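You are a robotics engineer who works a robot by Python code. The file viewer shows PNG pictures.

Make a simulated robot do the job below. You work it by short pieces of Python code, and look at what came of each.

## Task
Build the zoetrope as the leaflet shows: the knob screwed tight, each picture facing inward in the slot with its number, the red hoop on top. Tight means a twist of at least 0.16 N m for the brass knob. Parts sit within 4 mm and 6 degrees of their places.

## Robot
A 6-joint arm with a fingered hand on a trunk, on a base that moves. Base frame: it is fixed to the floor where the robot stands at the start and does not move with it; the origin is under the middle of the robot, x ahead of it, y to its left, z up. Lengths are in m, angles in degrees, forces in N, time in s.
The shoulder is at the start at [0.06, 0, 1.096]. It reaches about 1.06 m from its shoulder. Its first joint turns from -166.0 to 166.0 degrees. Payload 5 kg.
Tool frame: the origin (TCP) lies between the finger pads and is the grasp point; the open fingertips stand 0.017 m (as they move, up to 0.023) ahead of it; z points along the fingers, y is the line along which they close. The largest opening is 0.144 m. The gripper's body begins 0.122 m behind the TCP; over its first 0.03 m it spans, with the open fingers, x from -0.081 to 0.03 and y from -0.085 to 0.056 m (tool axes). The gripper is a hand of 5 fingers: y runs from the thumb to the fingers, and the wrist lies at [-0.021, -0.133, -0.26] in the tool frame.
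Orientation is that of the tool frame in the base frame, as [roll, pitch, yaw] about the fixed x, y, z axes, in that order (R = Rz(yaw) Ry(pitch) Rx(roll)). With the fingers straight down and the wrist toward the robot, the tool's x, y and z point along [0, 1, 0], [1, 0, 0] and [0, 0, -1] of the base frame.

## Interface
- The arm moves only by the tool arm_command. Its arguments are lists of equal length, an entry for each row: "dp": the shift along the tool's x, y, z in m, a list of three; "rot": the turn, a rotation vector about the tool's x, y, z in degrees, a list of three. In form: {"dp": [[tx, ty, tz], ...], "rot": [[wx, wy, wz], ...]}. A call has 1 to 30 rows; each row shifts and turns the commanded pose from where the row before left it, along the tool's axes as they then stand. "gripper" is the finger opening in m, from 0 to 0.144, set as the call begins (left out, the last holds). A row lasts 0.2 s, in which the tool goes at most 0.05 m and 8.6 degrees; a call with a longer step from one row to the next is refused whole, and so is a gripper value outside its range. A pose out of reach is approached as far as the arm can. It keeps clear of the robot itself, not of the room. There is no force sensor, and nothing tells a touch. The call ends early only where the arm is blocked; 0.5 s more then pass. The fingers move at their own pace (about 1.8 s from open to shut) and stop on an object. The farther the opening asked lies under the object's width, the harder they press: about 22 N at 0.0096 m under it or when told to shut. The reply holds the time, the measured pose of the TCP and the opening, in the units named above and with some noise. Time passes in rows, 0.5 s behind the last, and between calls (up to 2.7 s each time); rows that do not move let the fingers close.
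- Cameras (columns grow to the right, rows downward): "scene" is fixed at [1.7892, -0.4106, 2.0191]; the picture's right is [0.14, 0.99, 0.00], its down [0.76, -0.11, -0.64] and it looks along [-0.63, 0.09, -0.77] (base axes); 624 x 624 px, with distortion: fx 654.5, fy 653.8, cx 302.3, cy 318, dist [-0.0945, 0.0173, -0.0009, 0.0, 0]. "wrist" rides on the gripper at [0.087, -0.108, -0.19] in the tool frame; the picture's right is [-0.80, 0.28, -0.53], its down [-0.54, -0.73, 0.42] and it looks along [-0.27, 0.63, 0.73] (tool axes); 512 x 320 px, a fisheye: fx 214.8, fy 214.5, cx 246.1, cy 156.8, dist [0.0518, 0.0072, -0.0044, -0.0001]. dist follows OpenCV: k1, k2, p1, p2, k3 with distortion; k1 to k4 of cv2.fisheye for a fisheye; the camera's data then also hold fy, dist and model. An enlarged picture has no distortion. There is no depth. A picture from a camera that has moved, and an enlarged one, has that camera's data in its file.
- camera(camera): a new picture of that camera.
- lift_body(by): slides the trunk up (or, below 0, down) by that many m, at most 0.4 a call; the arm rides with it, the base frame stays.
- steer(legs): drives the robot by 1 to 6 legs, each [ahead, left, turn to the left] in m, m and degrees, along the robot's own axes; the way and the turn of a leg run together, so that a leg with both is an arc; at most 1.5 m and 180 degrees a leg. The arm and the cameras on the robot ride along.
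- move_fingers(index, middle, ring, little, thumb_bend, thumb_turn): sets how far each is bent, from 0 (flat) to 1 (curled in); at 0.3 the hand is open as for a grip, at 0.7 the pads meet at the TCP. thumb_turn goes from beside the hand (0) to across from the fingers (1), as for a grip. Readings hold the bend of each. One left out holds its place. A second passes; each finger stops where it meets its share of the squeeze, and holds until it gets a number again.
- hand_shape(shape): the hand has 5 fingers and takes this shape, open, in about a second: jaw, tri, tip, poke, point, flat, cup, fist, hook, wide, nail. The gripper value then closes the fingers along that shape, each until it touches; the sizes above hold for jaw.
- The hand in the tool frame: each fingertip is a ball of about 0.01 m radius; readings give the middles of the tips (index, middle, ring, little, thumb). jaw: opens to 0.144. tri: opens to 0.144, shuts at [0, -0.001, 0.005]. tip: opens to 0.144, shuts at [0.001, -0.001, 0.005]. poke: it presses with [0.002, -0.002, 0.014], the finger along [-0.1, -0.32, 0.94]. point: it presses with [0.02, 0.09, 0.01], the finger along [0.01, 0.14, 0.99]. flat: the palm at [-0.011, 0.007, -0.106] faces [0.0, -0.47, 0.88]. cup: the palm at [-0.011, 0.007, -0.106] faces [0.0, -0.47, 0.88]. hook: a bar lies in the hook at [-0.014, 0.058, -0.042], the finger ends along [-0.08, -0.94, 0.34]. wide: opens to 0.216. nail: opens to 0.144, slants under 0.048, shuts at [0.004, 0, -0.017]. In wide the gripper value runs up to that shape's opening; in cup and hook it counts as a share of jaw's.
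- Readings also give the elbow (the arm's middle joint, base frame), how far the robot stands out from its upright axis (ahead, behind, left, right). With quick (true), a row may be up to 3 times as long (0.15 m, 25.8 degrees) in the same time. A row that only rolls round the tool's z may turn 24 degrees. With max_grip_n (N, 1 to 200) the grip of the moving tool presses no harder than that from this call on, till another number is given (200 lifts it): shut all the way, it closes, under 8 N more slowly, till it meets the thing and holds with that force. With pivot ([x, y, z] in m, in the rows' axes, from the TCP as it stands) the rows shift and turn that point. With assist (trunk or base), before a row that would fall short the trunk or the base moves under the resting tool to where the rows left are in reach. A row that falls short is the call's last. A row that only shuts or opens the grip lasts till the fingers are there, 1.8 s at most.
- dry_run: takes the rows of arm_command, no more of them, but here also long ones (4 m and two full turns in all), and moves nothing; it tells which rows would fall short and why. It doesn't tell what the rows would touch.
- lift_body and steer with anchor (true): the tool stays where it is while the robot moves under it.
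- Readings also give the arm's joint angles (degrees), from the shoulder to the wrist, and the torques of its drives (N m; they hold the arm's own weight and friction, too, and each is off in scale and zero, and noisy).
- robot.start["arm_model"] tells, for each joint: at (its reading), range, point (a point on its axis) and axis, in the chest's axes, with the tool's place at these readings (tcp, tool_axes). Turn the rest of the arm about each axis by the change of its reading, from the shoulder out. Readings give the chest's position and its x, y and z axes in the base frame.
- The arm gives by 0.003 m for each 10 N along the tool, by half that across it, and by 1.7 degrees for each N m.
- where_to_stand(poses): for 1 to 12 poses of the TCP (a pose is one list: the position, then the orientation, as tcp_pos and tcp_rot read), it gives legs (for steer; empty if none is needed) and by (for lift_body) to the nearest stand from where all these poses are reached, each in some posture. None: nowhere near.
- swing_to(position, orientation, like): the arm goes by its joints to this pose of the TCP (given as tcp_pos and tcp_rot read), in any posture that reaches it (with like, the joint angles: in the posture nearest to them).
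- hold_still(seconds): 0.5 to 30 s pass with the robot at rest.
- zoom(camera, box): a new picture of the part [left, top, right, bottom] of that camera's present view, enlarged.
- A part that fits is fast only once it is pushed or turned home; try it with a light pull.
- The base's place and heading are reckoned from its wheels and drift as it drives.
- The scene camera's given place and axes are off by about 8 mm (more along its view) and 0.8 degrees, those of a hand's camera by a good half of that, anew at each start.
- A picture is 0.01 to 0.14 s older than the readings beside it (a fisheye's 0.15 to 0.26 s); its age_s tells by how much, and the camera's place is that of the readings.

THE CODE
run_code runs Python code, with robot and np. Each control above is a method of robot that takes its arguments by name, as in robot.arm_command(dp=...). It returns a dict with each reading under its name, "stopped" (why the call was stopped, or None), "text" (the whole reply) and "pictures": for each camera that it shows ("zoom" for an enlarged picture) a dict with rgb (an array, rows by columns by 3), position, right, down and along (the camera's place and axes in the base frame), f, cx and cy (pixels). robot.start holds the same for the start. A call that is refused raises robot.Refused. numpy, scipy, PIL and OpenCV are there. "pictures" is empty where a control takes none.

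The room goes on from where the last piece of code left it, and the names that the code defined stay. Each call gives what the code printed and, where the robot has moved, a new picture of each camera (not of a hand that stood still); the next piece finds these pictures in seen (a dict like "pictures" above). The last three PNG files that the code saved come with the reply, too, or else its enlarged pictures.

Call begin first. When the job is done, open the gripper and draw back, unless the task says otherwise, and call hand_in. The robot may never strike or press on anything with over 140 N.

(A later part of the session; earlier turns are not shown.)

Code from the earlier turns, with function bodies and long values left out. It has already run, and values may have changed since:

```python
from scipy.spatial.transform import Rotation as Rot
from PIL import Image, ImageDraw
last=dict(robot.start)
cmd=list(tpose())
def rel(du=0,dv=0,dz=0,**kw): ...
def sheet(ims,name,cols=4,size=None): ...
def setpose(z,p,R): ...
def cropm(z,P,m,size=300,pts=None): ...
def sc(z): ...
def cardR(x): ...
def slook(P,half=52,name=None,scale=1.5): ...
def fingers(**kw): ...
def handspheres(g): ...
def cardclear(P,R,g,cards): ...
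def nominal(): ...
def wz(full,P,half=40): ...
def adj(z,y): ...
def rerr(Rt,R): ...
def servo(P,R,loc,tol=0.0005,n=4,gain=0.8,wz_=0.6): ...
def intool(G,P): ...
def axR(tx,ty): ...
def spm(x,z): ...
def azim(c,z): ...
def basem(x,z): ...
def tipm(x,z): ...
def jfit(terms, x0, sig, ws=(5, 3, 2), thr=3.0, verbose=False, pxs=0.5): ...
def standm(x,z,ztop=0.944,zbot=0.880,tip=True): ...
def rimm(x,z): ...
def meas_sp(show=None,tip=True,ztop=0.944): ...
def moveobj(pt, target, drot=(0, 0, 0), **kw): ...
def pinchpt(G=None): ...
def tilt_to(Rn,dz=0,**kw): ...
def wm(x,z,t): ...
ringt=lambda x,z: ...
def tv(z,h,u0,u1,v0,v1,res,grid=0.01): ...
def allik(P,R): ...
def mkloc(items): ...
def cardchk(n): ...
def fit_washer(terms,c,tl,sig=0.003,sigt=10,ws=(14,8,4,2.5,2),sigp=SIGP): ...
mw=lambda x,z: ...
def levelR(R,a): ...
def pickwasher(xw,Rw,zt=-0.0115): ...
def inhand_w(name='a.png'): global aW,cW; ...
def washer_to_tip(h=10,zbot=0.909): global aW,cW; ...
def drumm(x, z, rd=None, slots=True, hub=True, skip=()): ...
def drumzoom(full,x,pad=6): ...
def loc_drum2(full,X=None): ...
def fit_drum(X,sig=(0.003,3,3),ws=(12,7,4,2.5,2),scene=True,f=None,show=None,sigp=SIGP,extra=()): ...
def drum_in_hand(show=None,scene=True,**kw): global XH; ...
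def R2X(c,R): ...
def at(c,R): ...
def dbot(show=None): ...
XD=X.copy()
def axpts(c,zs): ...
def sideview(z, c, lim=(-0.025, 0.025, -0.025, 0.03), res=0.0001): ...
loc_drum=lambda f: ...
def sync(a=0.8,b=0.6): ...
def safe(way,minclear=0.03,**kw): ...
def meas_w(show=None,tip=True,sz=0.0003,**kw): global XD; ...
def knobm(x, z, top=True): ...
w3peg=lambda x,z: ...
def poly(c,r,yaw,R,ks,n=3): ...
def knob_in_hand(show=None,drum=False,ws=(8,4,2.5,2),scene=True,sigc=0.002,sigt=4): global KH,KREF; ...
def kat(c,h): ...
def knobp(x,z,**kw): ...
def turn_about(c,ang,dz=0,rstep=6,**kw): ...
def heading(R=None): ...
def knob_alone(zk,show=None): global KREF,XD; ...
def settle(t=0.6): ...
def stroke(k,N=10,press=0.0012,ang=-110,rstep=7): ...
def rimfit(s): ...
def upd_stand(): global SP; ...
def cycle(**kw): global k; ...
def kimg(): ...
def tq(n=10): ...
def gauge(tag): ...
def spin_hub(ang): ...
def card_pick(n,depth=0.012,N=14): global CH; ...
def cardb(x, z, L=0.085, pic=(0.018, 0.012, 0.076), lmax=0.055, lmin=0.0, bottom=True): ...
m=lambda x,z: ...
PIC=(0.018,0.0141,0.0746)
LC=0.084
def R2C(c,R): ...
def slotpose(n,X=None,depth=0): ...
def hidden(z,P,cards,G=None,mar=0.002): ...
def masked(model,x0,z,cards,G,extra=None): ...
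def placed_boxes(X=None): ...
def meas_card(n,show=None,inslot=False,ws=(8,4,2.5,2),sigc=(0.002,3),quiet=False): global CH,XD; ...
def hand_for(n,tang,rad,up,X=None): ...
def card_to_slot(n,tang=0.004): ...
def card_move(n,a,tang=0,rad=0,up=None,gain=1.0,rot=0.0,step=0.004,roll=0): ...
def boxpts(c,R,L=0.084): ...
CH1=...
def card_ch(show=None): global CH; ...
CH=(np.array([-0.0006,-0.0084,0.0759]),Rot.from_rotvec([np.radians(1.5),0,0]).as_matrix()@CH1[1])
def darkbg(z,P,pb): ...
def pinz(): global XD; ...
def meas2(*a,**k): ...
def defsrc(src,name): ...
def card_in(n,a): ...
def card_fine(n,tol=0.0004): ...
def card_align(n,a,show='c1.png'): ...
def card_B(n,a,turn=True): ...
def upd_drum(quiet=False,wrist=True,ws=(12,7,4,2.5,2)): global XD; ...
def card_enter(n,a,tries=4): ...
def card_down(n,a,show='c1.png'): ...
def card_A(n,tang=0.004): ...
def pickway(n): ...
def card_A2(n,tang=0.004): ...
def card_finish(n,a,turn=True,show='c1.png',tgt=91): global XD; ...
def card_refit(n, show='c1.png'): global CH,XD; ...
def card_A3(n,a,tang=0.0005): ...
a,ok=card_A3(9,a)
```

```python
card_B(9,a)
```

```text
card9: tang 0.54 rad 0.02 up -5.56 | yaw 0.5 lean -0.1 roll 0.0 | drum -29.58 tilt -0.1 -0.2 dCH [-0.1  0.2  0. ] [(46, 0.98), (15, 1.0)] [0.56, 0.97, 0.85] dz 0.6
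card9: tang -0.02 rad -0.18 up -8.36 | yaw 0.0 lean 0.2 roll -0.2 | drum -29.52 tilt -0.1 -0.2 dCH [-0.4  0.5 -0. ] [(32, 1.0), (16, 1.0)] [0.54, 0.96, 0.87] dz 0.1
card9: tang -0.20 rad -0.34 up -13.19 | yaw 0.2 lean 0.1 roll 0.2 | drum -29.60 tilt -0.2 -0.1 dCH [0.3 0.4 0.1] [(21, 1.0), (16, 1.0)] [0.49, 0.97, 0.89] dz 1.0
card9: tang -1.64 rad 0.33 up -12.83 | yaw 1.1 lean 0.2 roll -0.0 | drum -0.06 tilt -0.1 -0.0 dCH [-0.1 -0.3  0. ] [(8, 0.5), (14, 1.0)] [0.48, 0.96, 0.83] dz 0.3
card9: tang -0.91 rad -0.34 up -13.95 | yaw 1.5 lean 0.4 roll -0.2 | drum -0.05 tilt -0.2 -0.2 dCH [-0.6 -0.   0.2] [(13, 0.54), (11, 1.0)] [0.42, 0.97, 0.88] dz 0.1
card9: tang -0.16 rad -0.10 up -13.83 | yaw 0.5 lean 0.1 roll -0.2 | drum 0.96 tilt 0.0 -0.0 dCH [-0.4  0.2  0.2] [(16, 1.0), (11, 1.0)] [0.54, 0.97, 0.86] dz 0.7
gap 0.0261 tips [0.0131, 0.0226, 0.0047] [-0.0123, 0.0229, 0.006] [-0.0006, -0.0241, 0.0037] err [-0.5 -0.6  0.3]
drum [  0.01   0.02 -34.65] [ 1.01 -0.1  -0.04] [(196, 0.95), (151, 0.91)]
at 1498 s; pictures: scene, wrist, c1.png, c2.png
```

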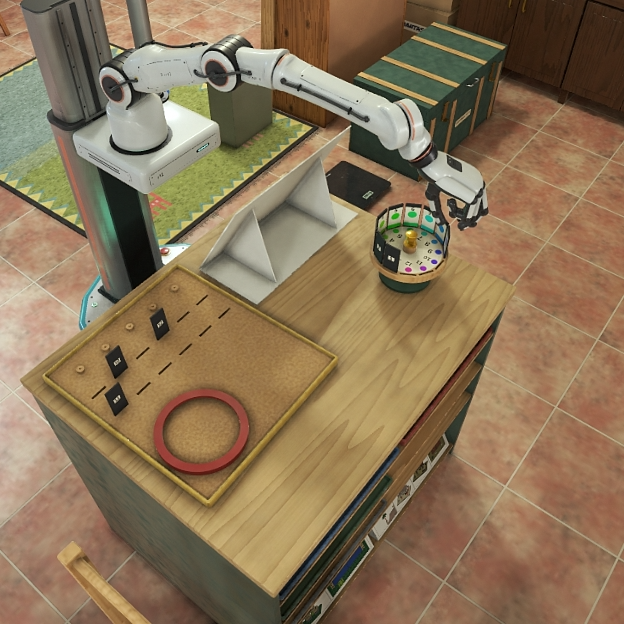

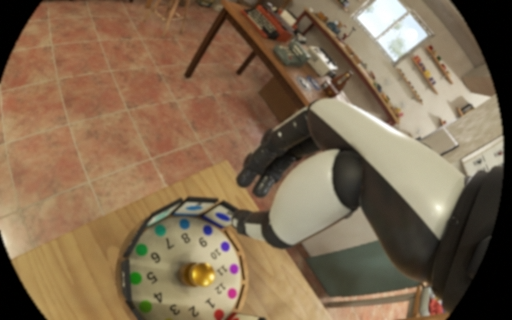

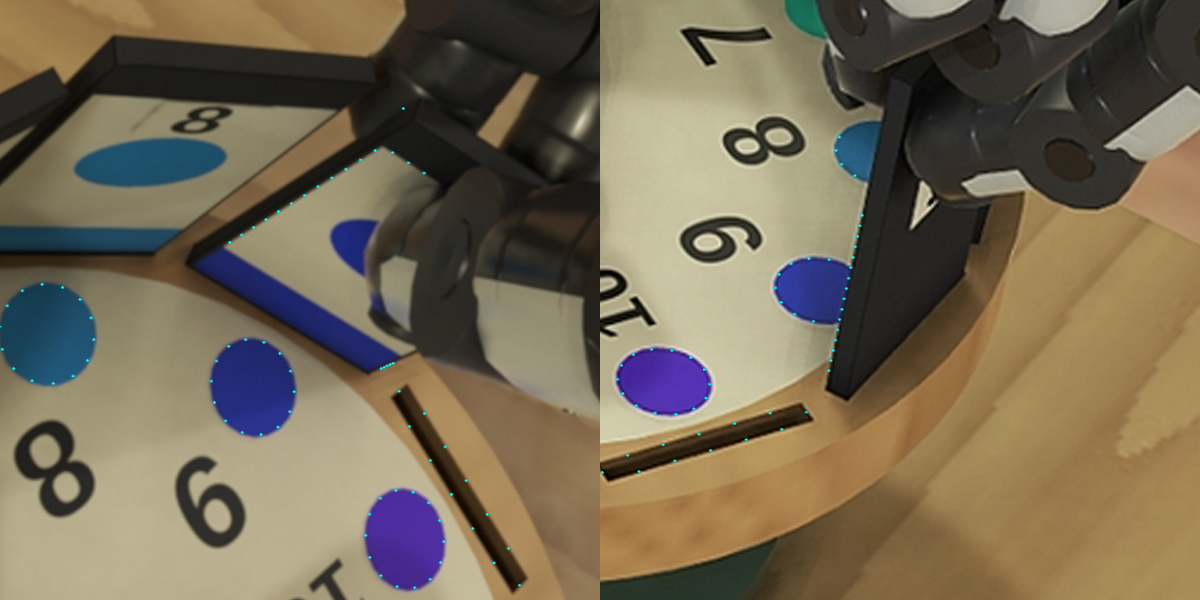

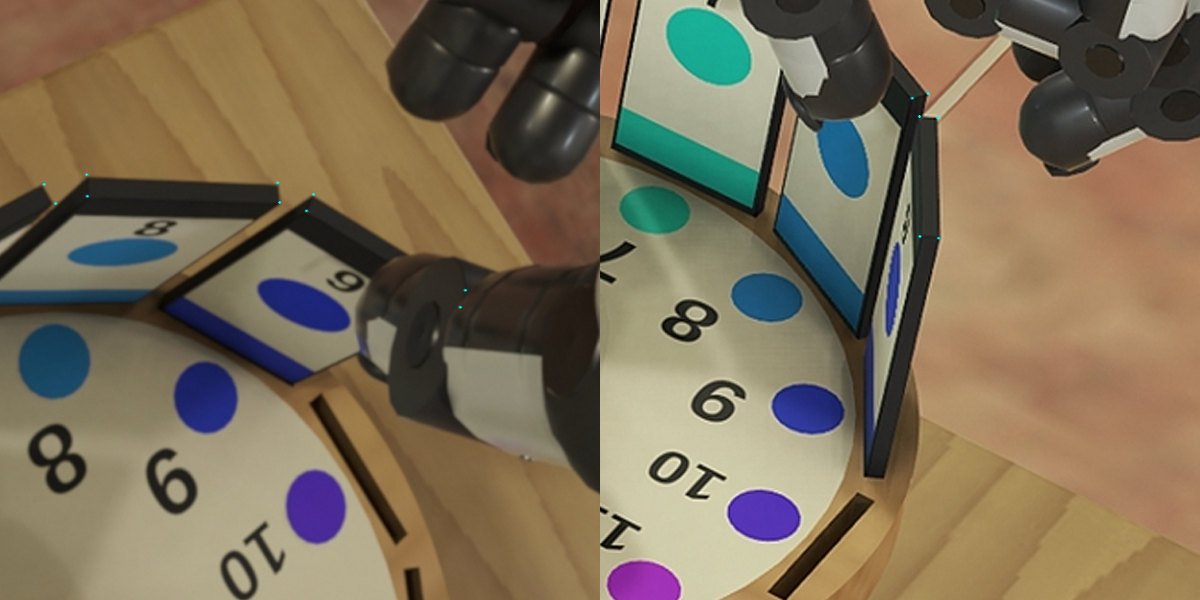

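```python
def card_over(n,tang=0.004):
    p=cmd[0]; Ph,R=hand_for(n,tang,0,0.088)
    safe([([p[0],p[1],1.045],None),([max(p[0],0.62),0.30,1.06],None),([0.58,0.46,1.075],R),([0.36,0.54,Ph[2]],R),(Ph,R)],step=0.028,quiet=True)
    card_refit(n,'c0.png'); return meas2(n,free=True)[1]
card_pick(10); card_ch()
a=card_over(10)
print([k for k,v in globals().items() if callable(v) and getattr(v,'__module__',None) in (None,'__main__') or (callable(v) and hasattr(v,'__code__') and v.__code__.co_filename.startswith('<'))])
```

```text
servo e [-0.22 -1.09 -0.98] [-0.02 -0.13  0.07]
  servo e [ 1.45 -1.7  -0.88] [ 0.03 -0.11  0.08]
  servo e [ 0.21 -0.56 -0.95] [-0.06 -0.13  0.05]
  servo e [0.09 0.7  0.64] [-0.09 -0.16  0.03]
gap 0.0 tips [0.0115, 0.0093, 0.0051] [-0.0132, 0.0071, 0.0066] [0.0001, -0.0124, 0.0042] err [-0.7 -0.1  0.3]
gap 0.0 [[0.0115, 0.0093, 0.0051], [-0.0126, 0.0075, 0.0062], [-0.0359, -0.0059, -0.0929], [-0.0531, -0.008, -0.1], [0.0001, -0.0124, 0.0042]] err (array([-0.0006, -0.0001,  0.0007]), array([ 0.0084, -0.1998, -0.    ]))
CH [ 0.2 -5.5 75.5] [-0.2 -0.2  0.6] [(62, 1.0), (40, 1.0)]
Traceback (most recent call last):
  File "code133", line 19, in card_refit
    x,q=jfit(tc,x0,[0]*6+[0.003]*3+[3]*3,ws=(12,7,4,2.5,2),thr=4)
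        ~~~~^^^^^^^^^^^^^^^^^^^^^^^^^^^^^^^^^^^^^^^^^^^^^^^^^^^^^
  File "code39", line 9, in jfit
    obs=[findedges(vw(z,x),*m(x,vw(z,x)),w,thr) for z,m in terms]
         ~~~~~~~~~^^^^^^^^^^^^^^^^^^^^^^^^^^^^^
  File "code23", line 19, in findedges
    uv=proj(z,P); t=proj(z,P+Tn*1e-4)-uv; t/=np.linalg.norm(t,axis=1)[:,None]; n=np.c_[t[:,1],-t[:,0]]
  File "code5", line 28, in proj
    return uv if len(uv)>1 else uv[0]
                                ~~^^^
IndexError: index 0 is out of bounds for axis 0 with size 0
at 1527 s; pictures: scene, wrist, 3495_zoom.png, 3497_zoom.png, 3498_zoom.png
```

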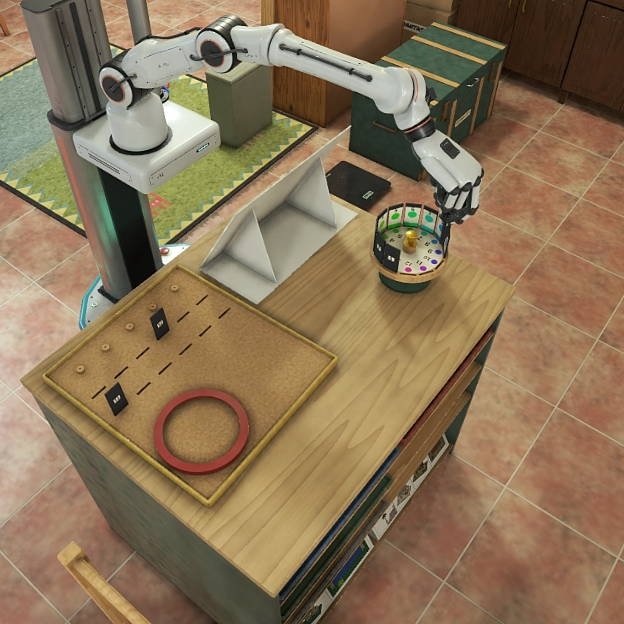

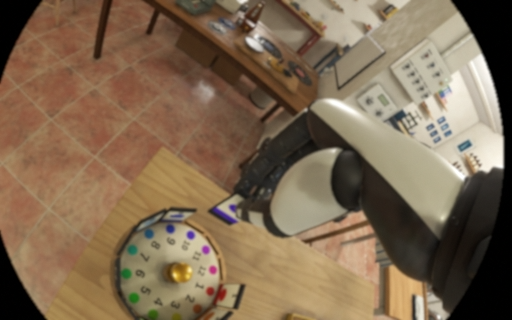

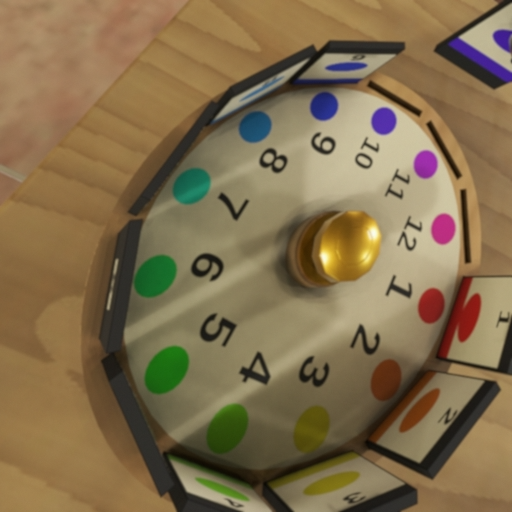

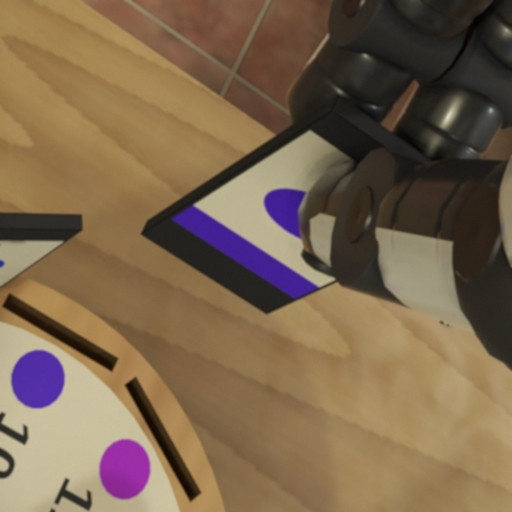

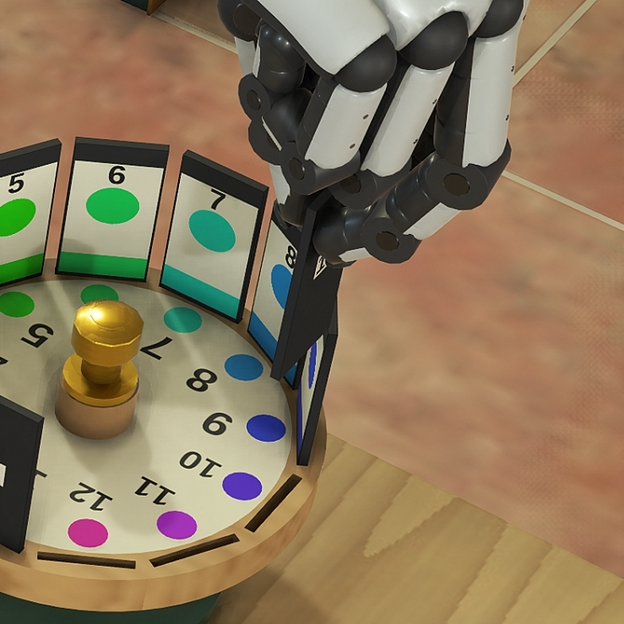

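```python
def card_high(n,show=None):
    # wrist only; the card keeps its depth in the fingers
    global CH
    G=upd_drum(quiet=True); f=setpose(nominal(),*G); f['tp']=G; pb=placed_boxes()
    Cp=G[0]+G[1]@CH[0]; z=setpose(wz(f,Cp+[0,0,0.025],42),*G); z['tp']=G
    top=CH[0]+CH[1]@[0,0,0.072]; res=[]
    def pose(x):
        dR=Rot.from_rotvec(np.radians(x[9:12])).as_matrix(); return R2C(G[0]+G[1]@(top+x[6:9]+dR@(CH[0]-top)),G[1]@dR@CH[1])
    for ax in (0,-3,3):
        for ay in (0,-3,3):
            x0=np.zeros(12); x0[9:11]=ax,ay; C0=pose(x0); z['_o']=cardR(C0).T@(z['position']-C0[:3])
            mc=masked(lambda x,v:cardb(pose(x),v,LC,PIC),x0,z,pb,G)
            x,q=jfit([(z,mc)],x0,[0]*6+[0.0008,0.001,0.0003]+[3]*3,ws=(12,7,4,2.5,2),thr=4); res.append((q[0][0]*q[0][1],x,q,mc))
    res.sort(key=lambda r:-r[0]); sc,x,q,mc=res[0]; C=pose(x)
    if show: Image.fromarray(cropm(z,C[:3]+[0,0,0.02],0.05,600,mc(x,z)[0])).save(show)
    CH=(intool(G,C[:3]),G[1].T@cardR(C)); c,Rs=slotpose(n); d=Rs.T@(C[:3]-c); a=R2C(d,Rs.T@cardR(C))
    print('high',(CH[0]*1000).round(1),q,'slot frame',(d*1000).round(1),a[3:].round(1)); return a
a=card_high(10)
card_move(10,a,tang=0.003,up=0.03,rot=1,step=0.01); sync()
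card_refit(10); C,a,G=meas2(10,free=True)
a,ok=card_A3(10,a)
```

```text
high [-0.  -5.7 75.5] [(63, 1.0)] slot frame [ 4.6 -1.4 84.3] [-0.1  0.  -0.1]
refit [ 1.7 -5.1 75.3] [(62, 1.0), (24, 1.0)] [86, 82, 82, 79, 42, 26, 21, 8, -61]
card10: tang 1.20 rad 1.45 up 31.53 | yaw -0.5 lean 0.3 roll 1.1 | drum 1.10 tilt -0.2 -0.1 dCH [ 0.1 -0.1 -0.4] [(61, 1.0), (20, 1.0)] [0.65, 0.96, 0.89] dz 0.0
refit [ 1.3 -5.7 75.2] [(61, 0.98), (27, 1.0)] [87, 86, 84, 83, 82, 37, 35, 6, 5]
card10: tang 0.60 rad -1.22 up 22.41 | yaw -0.3 lean -0.7 roll -0.3 | drum 1.09 tilt -0.2 -0.1 dCH [ 0.1 -0.1 -0.4] [(63, 0.98), (24, 1.0)] [0.66, 0.97, 0.88] dz -0.4
card10: tang 0.74 rad -0.79 up 15.70 | yaw -0.3 lean -0.1 roll -0.4 | drum 1.06 tilt -0.1 -0.1 dCH [-0.  -0.1 -0. ] [(63, 0.98), (27, 1.0)] [0.61, 0.98, 0.89] dz -1.1
card10: tang -0.35 rad -0.62 up 10.84 | yaw 0.3 lean -0.3 roll -0.0 | drum 1.12 tilt -0.2 -0.1 dCH [ 0. -0. -0.] [(37, 1.0), (18, 1.0)] [0.54, 0.96, 0.87] dz -1.6
card10: tang 1.16 rad 0.39 up 5.54 | yaw -1.3 lean -0.2 roll -0.4 | drum 1.10 tilt -0.2 -0.1 dCH [-0.   0.1  0.1] [(44, 1.0), (16, 1.0)] [0.49, 0.97, 0.83] dz -1.4
card10: tang 0.67 rad -0.70 up 2.27 | yaw -0.5 lean -0.3 roll -0.5 | drum 1.09 tilt -0.2 -0.1 dCH [-0.  0.  0.] [(44, 1.0), (16, 1.0)] [0.6, 0.95, 0.8] dz -0.6
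card10: tang -0.20 rad 0.79 up 2.88 | yaw -0.5 lean -0.1 roll -0.1 | drum 1.12 tilt -0.2 -0.2 dCH [-0.   0.   0.1] [(32, 1.0), (15, 1.0)] [0.57, 0.97, 0.81] dz -1.1
card10: tang -0.52 rad -0.05 up 1.50 | yaw -0.5 lean -0.1 roll -0.1 | drum 1.11 tilt -0.2 -0.2 dCH [-0.  0.  0.] [(31, 1.0), (15, 1.0)] [0.55, 0.96, 0.81] dz -1.1
card10: tang -0.15 rad 0.10 up 1.86 | yaw -0.1 lean -0.1 roll -0.2 | drum 1.10 tilt -0.2 -0.2 dCH [ 0.1 -0.  -0. ] [(33, 1.0), (15, 1.0)] [0.49, 0.97, 0.8] dz -0.4
card10: tang 0.32 rad 0.03 up -1.01 | yaw -0.1 lean -0.1 roll -0.2 | drum 1.11 tilt -0.2 -0.1 dCH [-0.1 -0.   0. ] [(33, 1.0), (15, 1.0)] [0.56, 0.98, 0.81] dz -1.4
entered True
at 1545 s; pictures: scene, wrist, c1.png
```

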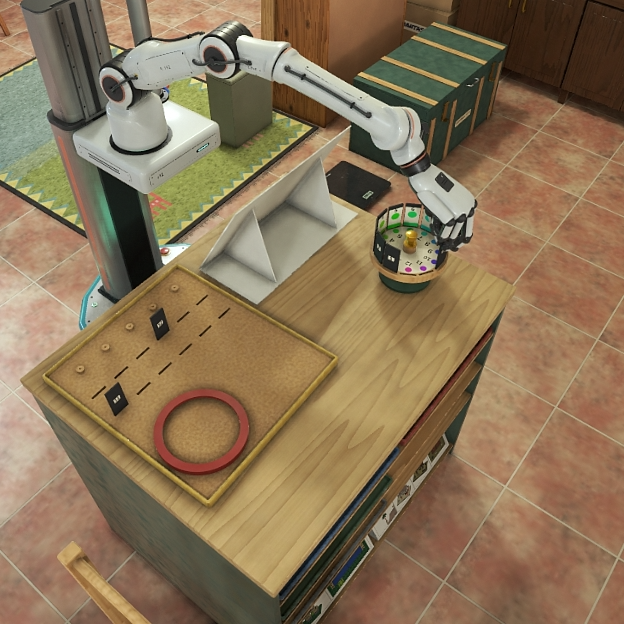

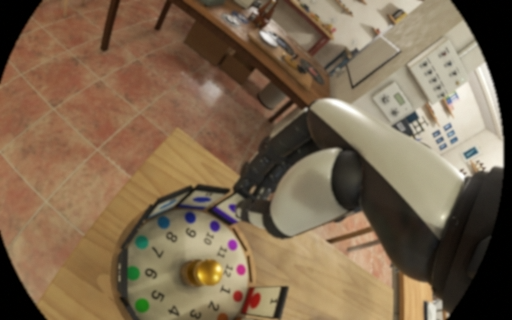

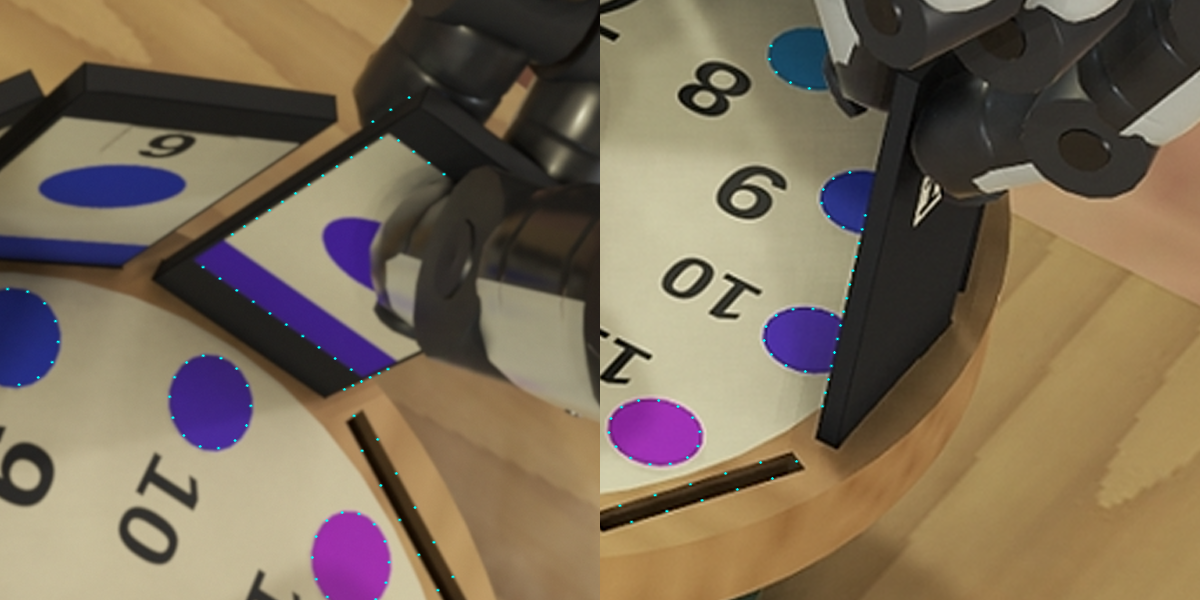

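```python
card_B(10,a)
import types
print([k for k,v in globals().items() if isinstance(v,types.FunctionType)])
```

```text
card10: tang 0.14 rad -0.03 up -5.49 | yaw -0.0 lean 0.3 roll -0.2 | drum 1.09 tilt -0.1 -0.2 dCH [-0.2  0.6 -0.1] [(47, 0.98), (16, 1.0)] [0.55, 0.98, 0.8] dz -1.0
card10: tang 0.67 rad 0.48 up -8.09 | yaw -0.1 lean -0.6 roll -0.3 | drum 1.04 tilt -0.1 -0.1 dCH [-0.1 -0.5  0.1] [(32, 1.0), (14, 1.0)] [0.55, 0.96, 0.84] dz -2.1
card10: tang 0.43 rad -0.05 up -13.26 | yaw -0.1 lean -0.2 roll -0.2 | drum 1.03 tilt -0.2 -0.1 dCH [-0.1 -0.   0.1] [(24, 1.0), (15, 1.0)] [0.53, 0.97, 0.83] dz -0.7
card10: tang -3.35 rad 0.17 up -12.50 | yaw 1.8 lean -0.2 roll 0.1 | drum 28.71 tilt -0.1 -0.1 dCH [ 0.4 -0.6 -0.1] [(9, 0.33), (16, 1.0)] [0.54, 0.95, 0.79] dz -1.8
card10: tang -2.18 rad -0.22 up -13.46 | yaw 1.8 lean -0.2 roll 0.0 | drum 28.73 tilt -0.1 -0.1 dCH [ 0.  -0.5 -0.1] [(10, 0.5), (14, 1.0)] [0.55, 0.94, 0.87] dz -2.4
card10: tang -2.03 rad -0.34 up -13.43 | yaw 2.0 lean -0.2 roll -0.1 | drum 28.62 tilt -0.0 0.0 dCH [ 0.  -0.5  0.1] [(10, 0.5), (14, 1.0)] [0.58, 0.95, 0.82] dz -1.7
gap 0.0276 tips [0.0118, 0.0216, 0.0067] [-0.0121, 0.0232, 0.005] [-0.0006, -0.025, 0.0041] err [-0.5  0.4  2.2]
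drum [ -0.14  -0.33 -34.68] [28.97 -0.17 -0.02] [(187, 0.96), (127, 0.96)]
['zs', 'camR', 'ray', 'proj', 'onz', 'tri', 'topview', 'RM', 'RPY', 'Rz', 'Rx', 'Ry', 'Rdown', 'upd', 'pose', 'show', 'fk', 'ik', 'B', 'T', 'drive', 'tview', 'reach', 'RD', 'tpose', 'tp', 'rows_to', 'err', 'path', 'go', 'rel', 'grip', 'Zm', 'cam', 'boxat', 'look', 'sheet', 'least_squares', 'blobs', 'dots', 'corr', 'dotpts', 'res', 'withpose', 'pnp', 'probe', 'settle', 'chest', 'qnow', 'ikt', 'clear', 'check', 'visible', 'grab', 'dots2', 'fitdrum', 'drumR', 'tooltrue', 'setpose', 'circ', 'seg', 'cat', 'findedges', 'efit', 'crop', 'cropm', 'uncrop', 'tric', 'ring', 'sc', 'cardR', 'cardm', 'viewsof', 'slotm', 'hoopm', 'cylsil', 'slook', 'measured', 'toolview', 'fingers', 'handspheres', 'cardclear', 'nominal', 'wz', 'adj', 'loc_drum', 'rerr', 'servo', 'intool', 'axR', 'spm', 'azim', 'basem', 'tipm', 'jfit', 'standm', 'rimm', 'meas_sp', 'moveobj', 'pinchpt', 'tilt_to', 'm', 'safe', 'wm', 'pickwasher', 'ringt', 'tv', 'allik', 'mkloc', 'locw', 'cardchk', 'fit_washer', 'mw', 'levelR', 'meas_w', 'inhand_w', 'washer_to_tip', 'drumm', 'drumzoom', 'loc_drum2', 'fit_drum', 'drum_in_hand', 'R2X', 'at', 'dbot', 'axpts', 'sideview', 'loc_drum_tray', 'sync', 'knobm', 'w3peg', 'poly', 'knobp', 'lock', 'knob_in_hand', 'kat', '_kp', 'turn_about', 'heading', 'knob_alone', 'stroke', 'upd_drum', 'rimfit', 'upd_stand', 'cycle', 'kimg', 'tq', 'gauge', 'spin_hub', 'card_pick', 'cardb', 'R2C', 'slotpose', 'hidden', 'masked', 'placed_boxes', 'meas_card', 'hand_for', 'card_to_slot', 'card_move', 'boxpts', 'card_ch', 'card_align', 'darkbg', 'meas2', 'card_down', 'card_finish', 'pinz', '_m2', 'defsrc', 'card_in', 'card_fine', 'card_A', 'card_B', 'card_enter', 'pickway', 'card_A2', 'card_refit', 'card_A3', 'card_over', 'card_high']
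at 1560 s; pictures: scene, wrist, c1.png, c2.png
```

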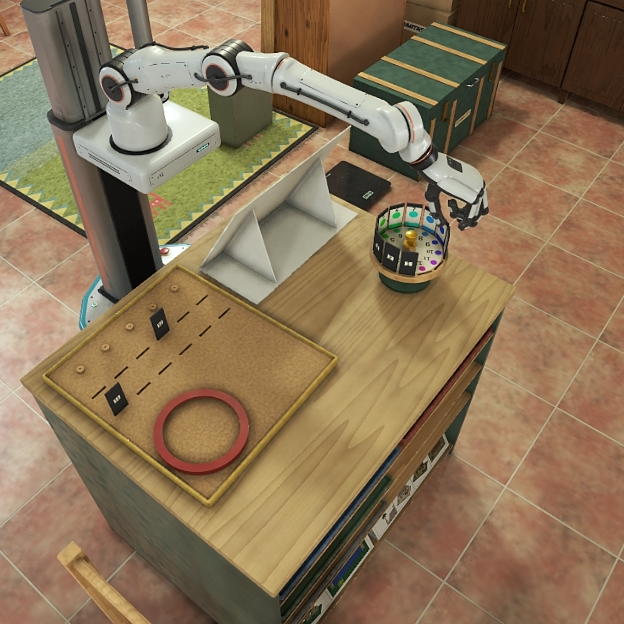

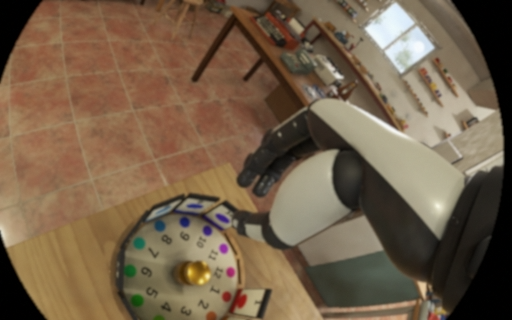

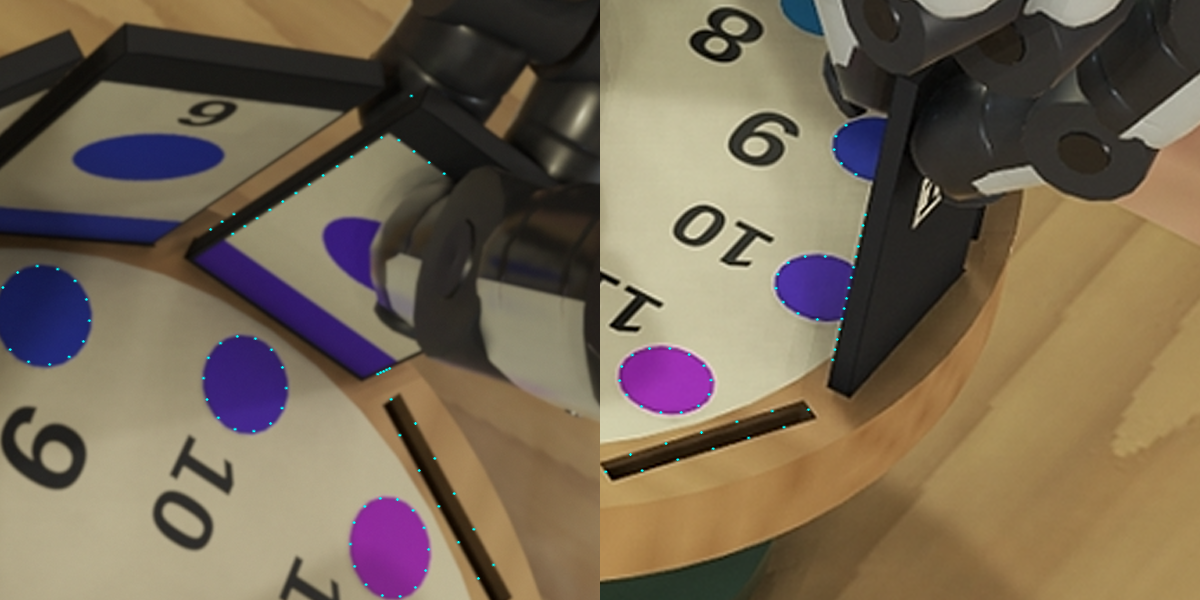

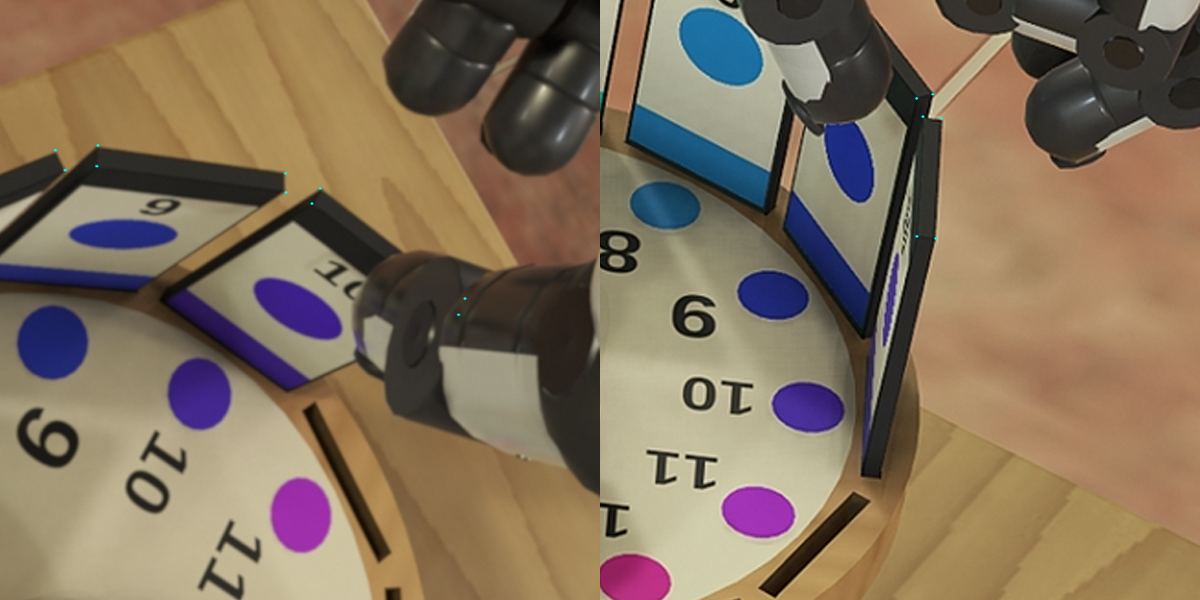

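```python
def card_over(n,tang=0.004):
    p=cmd[0]; Ph,R=hand_for(n,tang,0,0.09)
    safe([([p[0],p[1],1.045],None),([max(p[0],0.62),0.30,1.06],None),([0.58,0.46,1.075],R),([0.36,0.54,Ph[2]],R),(Ph,R)],step=0.028,quiet=True)
    return card_high(n,'c0.png')
card_pick(11); card_ch()
a=card_over(11)
card_move(11,a,tang=0.003,up=0.03,rot=1,step=0.01); sync()
card_refit(11); C,a,G=meas2(11,free=True)
a,ok=card_A3(11,a)
```

```text
servo e [ 1.21 -2.27 -1.47] [-0.63 -0.14 -0.01]
  servo e [ 0.13 -0.17 -0.51] [-0.35 -0.09 -0.04]
  servo e [-0.73  1.25 -0.17] [-0.47 -0.12 -0.01]
  servo e [ 0.11 -0.78  0.27] [-0.49 -0.08  0.02]
  servo e [ 0.07 -0.83  0.34] [-0.47 -0.09  0.03]
gap 0.0005 tips [0.013, 0.0061, 0.0058] [-0.0129, 0.0079, 0.0052] [-0.0003, -0.0139, 0.0039] err [0.2 1.5 0.2]
gap 0.0 [[0.013, 0.0061, 0.0058], [-0.0129, 0.0079, 0.0052], [-0.0359, -0.0055, -0.0938], [-0.0516, -0.0088, -0.1], [-0.0003, -0.0139, 0.0039]] err (array([ 0.0003, -0.0005,  0.001 ]), array([-0.3954, -0.117 ,  0.0997]))
CH [-1.  -5.6 74.5] [ 4.6  0.1 -0.2] [(61, 0.97), (35, 0.97)]
high [-0.5 -5.7 74.4] [(61, 1.0)] slot frame [ 2.8  0.3 90.1] [ 0.2 -0.5  0.6]
refit [-0.4 -5.4 74.7] [(62, 1.0), (30, 0.93)] [90, 89, 87, 86, 85, 78, 16, 15, -16]
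card11: tang 3.64 rad -0.79 up 29.67 | yaw -0.7 lean -0.6 roll -0.4 | drum 28.98 tilt -0.1 -0.0 dCH [-0.3 -0.7 -0.7] [(60, 1.0), (26, 1.0)] [0.65, 0.98, 0.85] dz 0.9
refit [-0.9 -6.  74.5] [(62, 1.0), (29, 0.93)] [89, 85, 85, 78, 75, 35, 25, 4, -34]
card11: tang 1.21 rad -0.26 up 21.81 | yaw -0.2 lean -0.1 roll 0.2 | drum 29.00 tilt -0.2 -0.0 dCH [ 0.1 -0.1 -0.3] [(61, 1.0), (27, 1.0)] [0.55, 0.97, 0.81] dz 0.9
card11: tang 0.90 rad 0.10 up 16.17 | yaw 0.3 lean 0.2 roll -0.2 | drum 28.99 tilt -0.1 -0.1 dCH [0. 0. 0.] [(61, 1.0), (28, 1.0)] [0.56, 0.96, 0.85] dz -0.5
card11: tang 0.04 rad 0.24 up 9.80 | yaw 0.2 lean 0.2 roll -0.1 | drum 29.00 tilt -0.2 -0.1 dCH [-0.  0. -0.] [(36, 1.0), (17, 1.0)] [0.48, 0.96, 0.83] dz -0.0
card11: tang 1.23 rad 0.81 up 5.11 | yaw -0.5 lean 0.4 roll -0.2 | drum 28.99 tilt -0.2 -0.1 dCH [-0.1  0.1  0.2] [(35, 0.97), (16, 1.0)] [0.47, 0.96, 0.83] dz 0.7
card11: tang -0.16 rad 0.71 up 2.58 | yaw -0.6 lean 0.4 roll -0.3 | drum 28.96 tilt -0.1 -0.1 dCH [-0.   0.   0.1] [(32, 1.0), (15, 1.0)] [0.42, 0.97, 0.82] dz 0.7
card11: tang 0.54 rad 0.89 up 2.43 | yaw -1.0 lean 0.0 roll -0.7 | drum 28.98 tilt -0.1 -0.1 dCH [-0.4  0.   0. ] [(32, 1.0), (15, 1.0)] [0.53, 0.96, 0.82] dz 0.8
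card11: tang -0.78 rad 0.14 up 1.70 | yaw -1.1 lean 0.0 roll -0.2 | drum 28.99 tilt -0.1 -0.0 dCH [-0.1  0.   0.1] [(29, 1.0), (15, 1.0)] [0.52, 0.95, 0.84] dz 0.7
card11: tang 0.02 rad 0.55 up 0.93 | yaw 0.1 lean -0.3 roll 0.5 | drum 28.97 tilt -0.1 -0.0 dCH [ 0.3 -0.1  0.2] [(32, 1.0), (15, 1.0)] [0.54, 0.96, 0.82] dz 1.3
card11: tang -0.43 rad -0.41 up 2.51 | yaw 0.2 lean -0.3 roll 0.6 | drum 28.95 tilt -0.1 -0.0 dCH [ 0. -0. -0.] [(32, 1.0), (16, 1.0)] [0.54, 0.97, 0.83] dz 0.5
card11: tang -0.12 rad -0.16 up 3.11 | yaw 0.3 lean 0.0 roll 0.2 | drum 28.96 tilt -0.1 -0.1 dCH [ 0.  0. -0.] [(32, 1.0), (16, 1.0)] [0.46, 0.96, 0.8] dz -0.2
card11: tang 0.14 rad 0.12 up 0.83 | yaw 0.2 lean -0.1 roll 0.1 | drum 28.95 tilt -0.1 -0.0 dCH [-0. -0. -0.] [(32, 1.0), (15, 1.0)] [0.5, 0.96, 0.84] dz 0.5
card11: tang 0.70 rad 0.16 up -0.83 | yaw 0.5 lean 0.4 roll 0.2 | drum 28.76 tilt -0.2 0.1 dCH [ 0.2  0.4 -0. ] [(44, 1.0), (15, 1.0)] [0.52, 0.96, 0.81] dz -0.3
not in, retry
card11: tang 0.04 rad -0.27 up 3.02 | yaw 0.5 lean -0.0 roll 0.2 | drum 28.74 tilt -0.1 -0.1 dCH [ 0. -0. -0.] [(32, 1.0), (16, 1.0)] [0.4, 0.95, 0.84] dz 0.7
card11: tang -0.23 rad 0.20 up 2.82 | yaw 0.5 lean 0.0 roll 0.3 | drum 28.75 tilt -0.1 -0.1 dCH [ 0. -0. -0.] [(32, 1.0), (15, 1.0)] [0.44, 0.96, 0.83] dz 0.3
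card11: tang 0.66 rad 0.27 up -3.23 | yaw 0.4 lean 0.3 roll 0.2 | drum 28.81 tilt -0.1 -0.0 dCH [ 0.1  0.4 -0.1] [(44, 1.0), (15, 1.0)] [0.48, 0.96, 0.83] dz 1.5
Traceback (most recent call last):
  File "code139", line 9, in <module>
    a,ok=card_A3(11,a)
         ~~~~~~~^^^^^^
  File "code134", line 9, in card_A3
    a,ok=card_enter(n,a); guard()
                          ~~~~~^^
  File "code134", line 4, in guard
    if abs(CH[0][2]-z0)>0.0013: raise RuntimeError('fit drifted')
                                ^^^^^^^^^^^^^^^^^^^^^^^^^^^^^^^^^
RuntimeError: fit drifted
at 1618 s; pictures: scene, wrist, c0.png, c1.png
```

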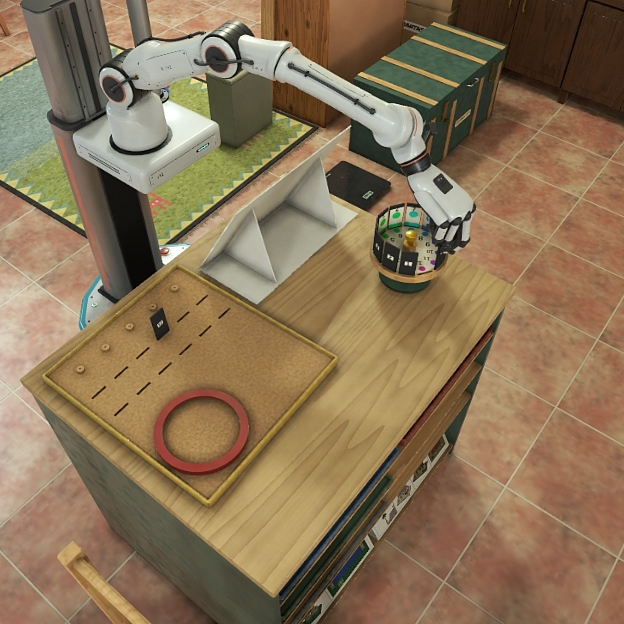

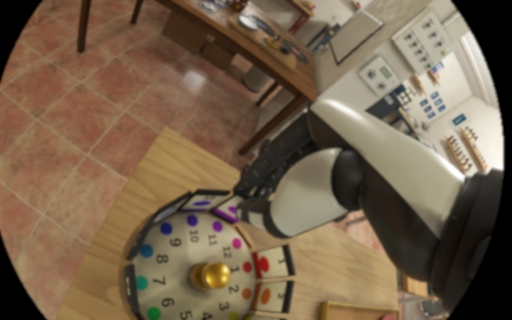

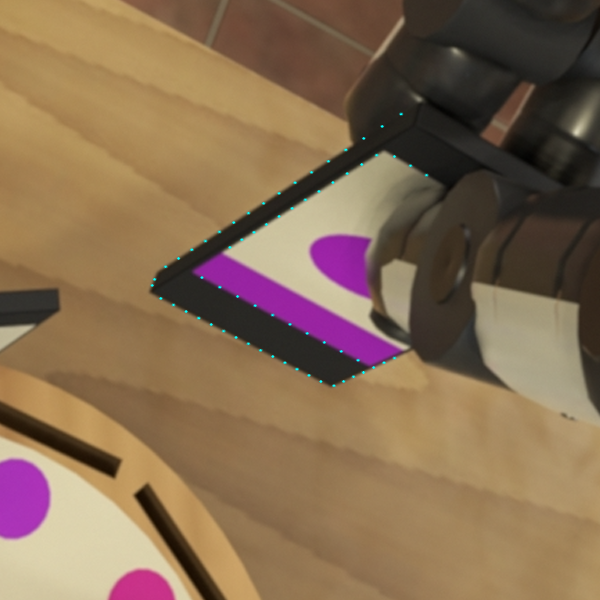

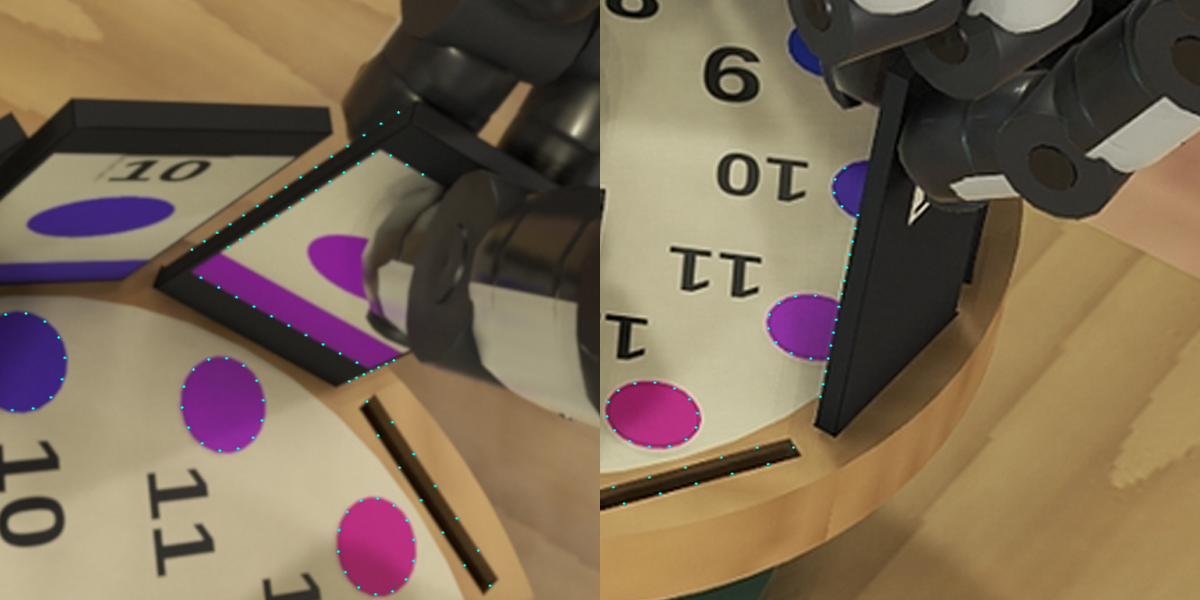

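```python
print(CH[0]); C,a,G=meas2(11,inslot=True)
card_B(11,a)
```

```text
[-0.0014 -0.0055  0.0753]
card11: tang 0.69 rad 0.28 up -3.24 | yaw 0.4 lean 0.3 roll 0.2 | drum 28.81 tilt -0.1 0.0 dCH [ 0.1  0.4 -0.1] [(45, 1.0), (15, 1.0)] [0.48, 0.96, 0.81] dz 1.5
card11: tang 0.51 rad 0.21 up -4.49 | yaw -0.1 lean -0.1 roll 0.1 | drum 28.74 tilt -0.0 0.0 dCH [-0.   0.1 -0. ] [(31, 1.0), (15, 1.0)] [0.48, 0.96, 0.83] dz 1.1
card11: tang 0.11 rad 0.31 up -9.15 | yaw -0.7 lean 0.5 roll -0.1 | drum 29.70 tilt -0.1 0.1 dCH [-0.2  0.7 -0.1] [(29, 1.0), (16, 1.0)] [0.41, 0.97, 0.86] dz 1.4
card11: tang 0.59 rad 0.39 up -11.91 | yaw -0.8 lean -0.1 roll 0.1 | drum 29.52 tilt -0.1 -0.0 dCH [-0.  0.  0.] [(31, 1.0), (15, 1.0)] [0.43, 0.95, 0.85] dz 1.0
card11: tang -2.21 rad 0.20 up -11.69 | yaw 0.9 lean 0.4 roll -0.3 | drum 59.35 tilt -0.1 0.0 dCH [-0.1 -0.1 -0.6] [(19, 0.79), (13, 1.0)] [0.35, 0.95, 0.82] dz 1.2
card11: tang -1.92 rad -0.54 up -13.43 | yaw 1.4 lean 0.9 roll -0.2 | drum 58.87 tilt -0.6 -0.4 dCH [-0.2 -0.1 -0. ] [(11, 0.55), (10, 1.0)] [0.48, 0.95, 0.84] dz 0.9
card11: tang -1.80 rad -0.83 up -12.89 | yaw 1.1 lean 0.1 roll -0.2 | drum 58.87 tilt -0.2 -0.1 dCH [-0.2 -0.1 -0.4] [(13, 0.46), (10, 1.0)] [0.3, 0.95, 0.8] dz 1.3
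gap 0.0254 tips [0.0125, 0.023, 0.0061] [-0.0119, 0.0234, 0.0044] [-0.0005, -0.0232, 0.0046] err [ 1.3  1.7 -2. ]
drum [  0.18  -0.37 -34.7 ] [59.1  -0.13  0.02] [(168, 0.99), (82, 0.84)]
at 1634 s; pictures: scene, wrist, c1.png, c2.png
```

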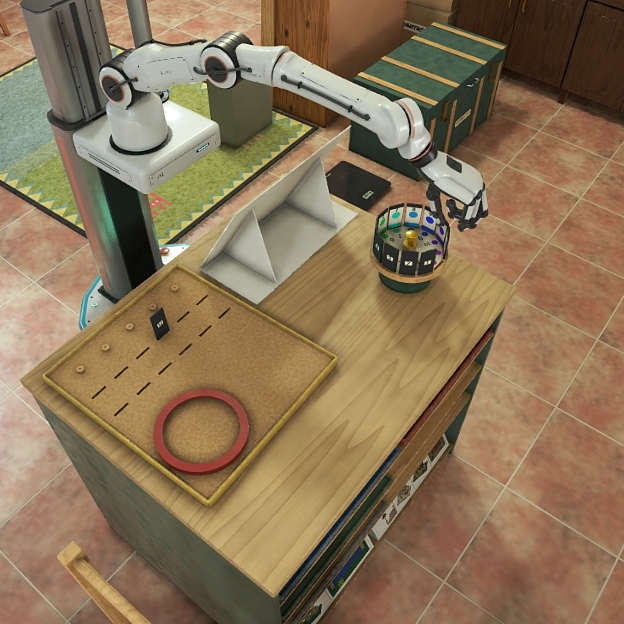

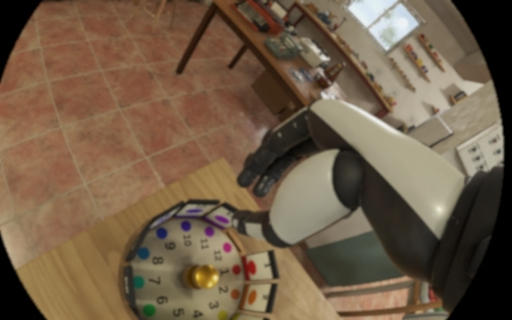

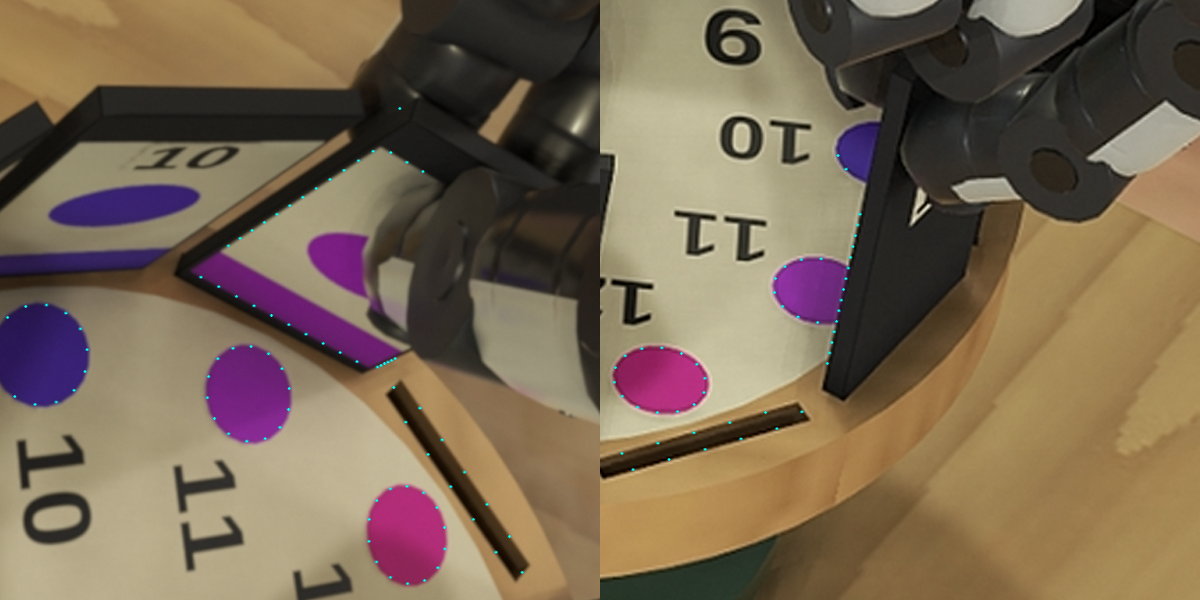

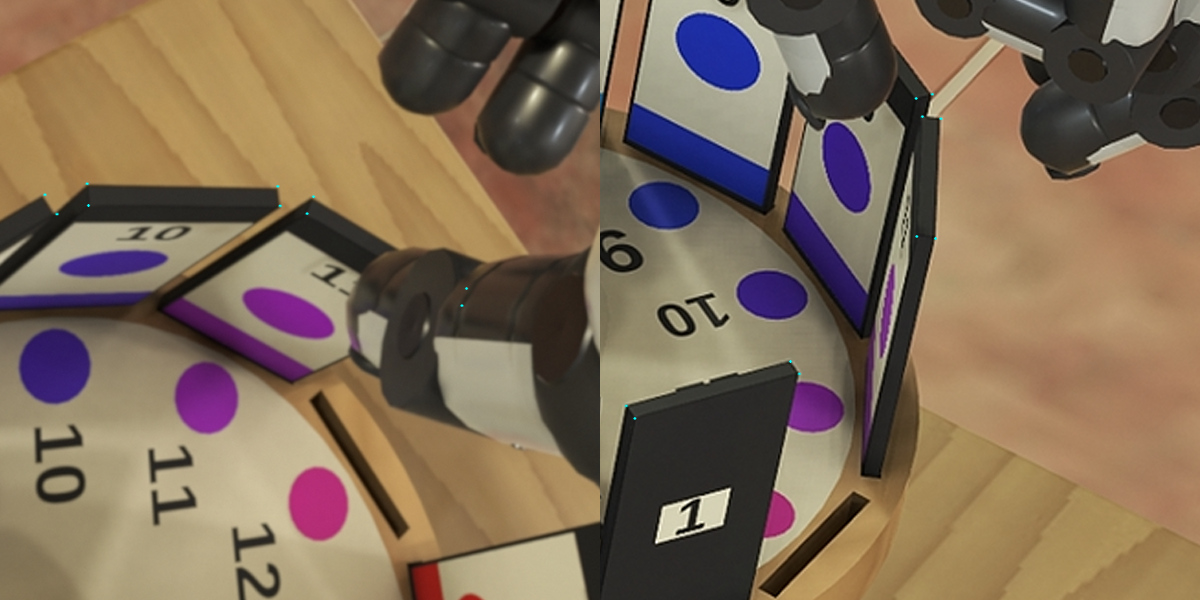

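```python
card_pick(12); card_ch()
a=card_over(12,0)
card_move(12,a,up=0.079,rot=1,gain=0.9,step=0.004); a=card_high(12,'c0.png')
```

```text
servo e [1.83 1.9  0.78] [-0.09 -0.    0.02]
  servo e [-1.33 -2.13 -1.61] [-0.08 -0.13 -0.07]
  servo e [-1.61 -0.67 -3.87] [-0.05 -0.09 -0.06]
  servo e [ 0.2  -0.3  -1.36] [-0.11 -0.04 -0.08]
  servo e [0.24 0.37 1.14] [-0.07  0.04 -0.05]
gap 0.0007 tips [0.0127, 0.0101, 0.0058] [-0.0124, 0.0101, 0.0055] [0.0001, -0.0113, 0.0041] err [-0.7 -1.9  2. ]
gap 0.0 [[0.0127, 0.0101, 0.0058], [-0.0124, 0.0101, 0.0055], [-0.0363, -0.0055, -0.0927], [-0.0524, -0.008, -0.1001], [0.0001, -0.0113, 0.0041]] err (array([ 0.0012, -0.0025,  0.001 ]), array([-0. , -0. , -0.1]))
CH [-0.5 -3.9 74.4] [ 2.3 -0.3 -0.2] [(61, 1.0), (41, 1.0)]
high [-0.4 -4.5 74.3] [(62, 1.0)] slot frame [-0.6 -3.7 92.4] [ 1.4 -0.2  0.3]
high [-0.4 -4.5 74.3] [(62, 1.0)] slot frame [ 0.1  0.2 78.2] [ 0.1 -0.1 -0.1]
at 1665 s; pictures: scene, wrist, c0.png
```

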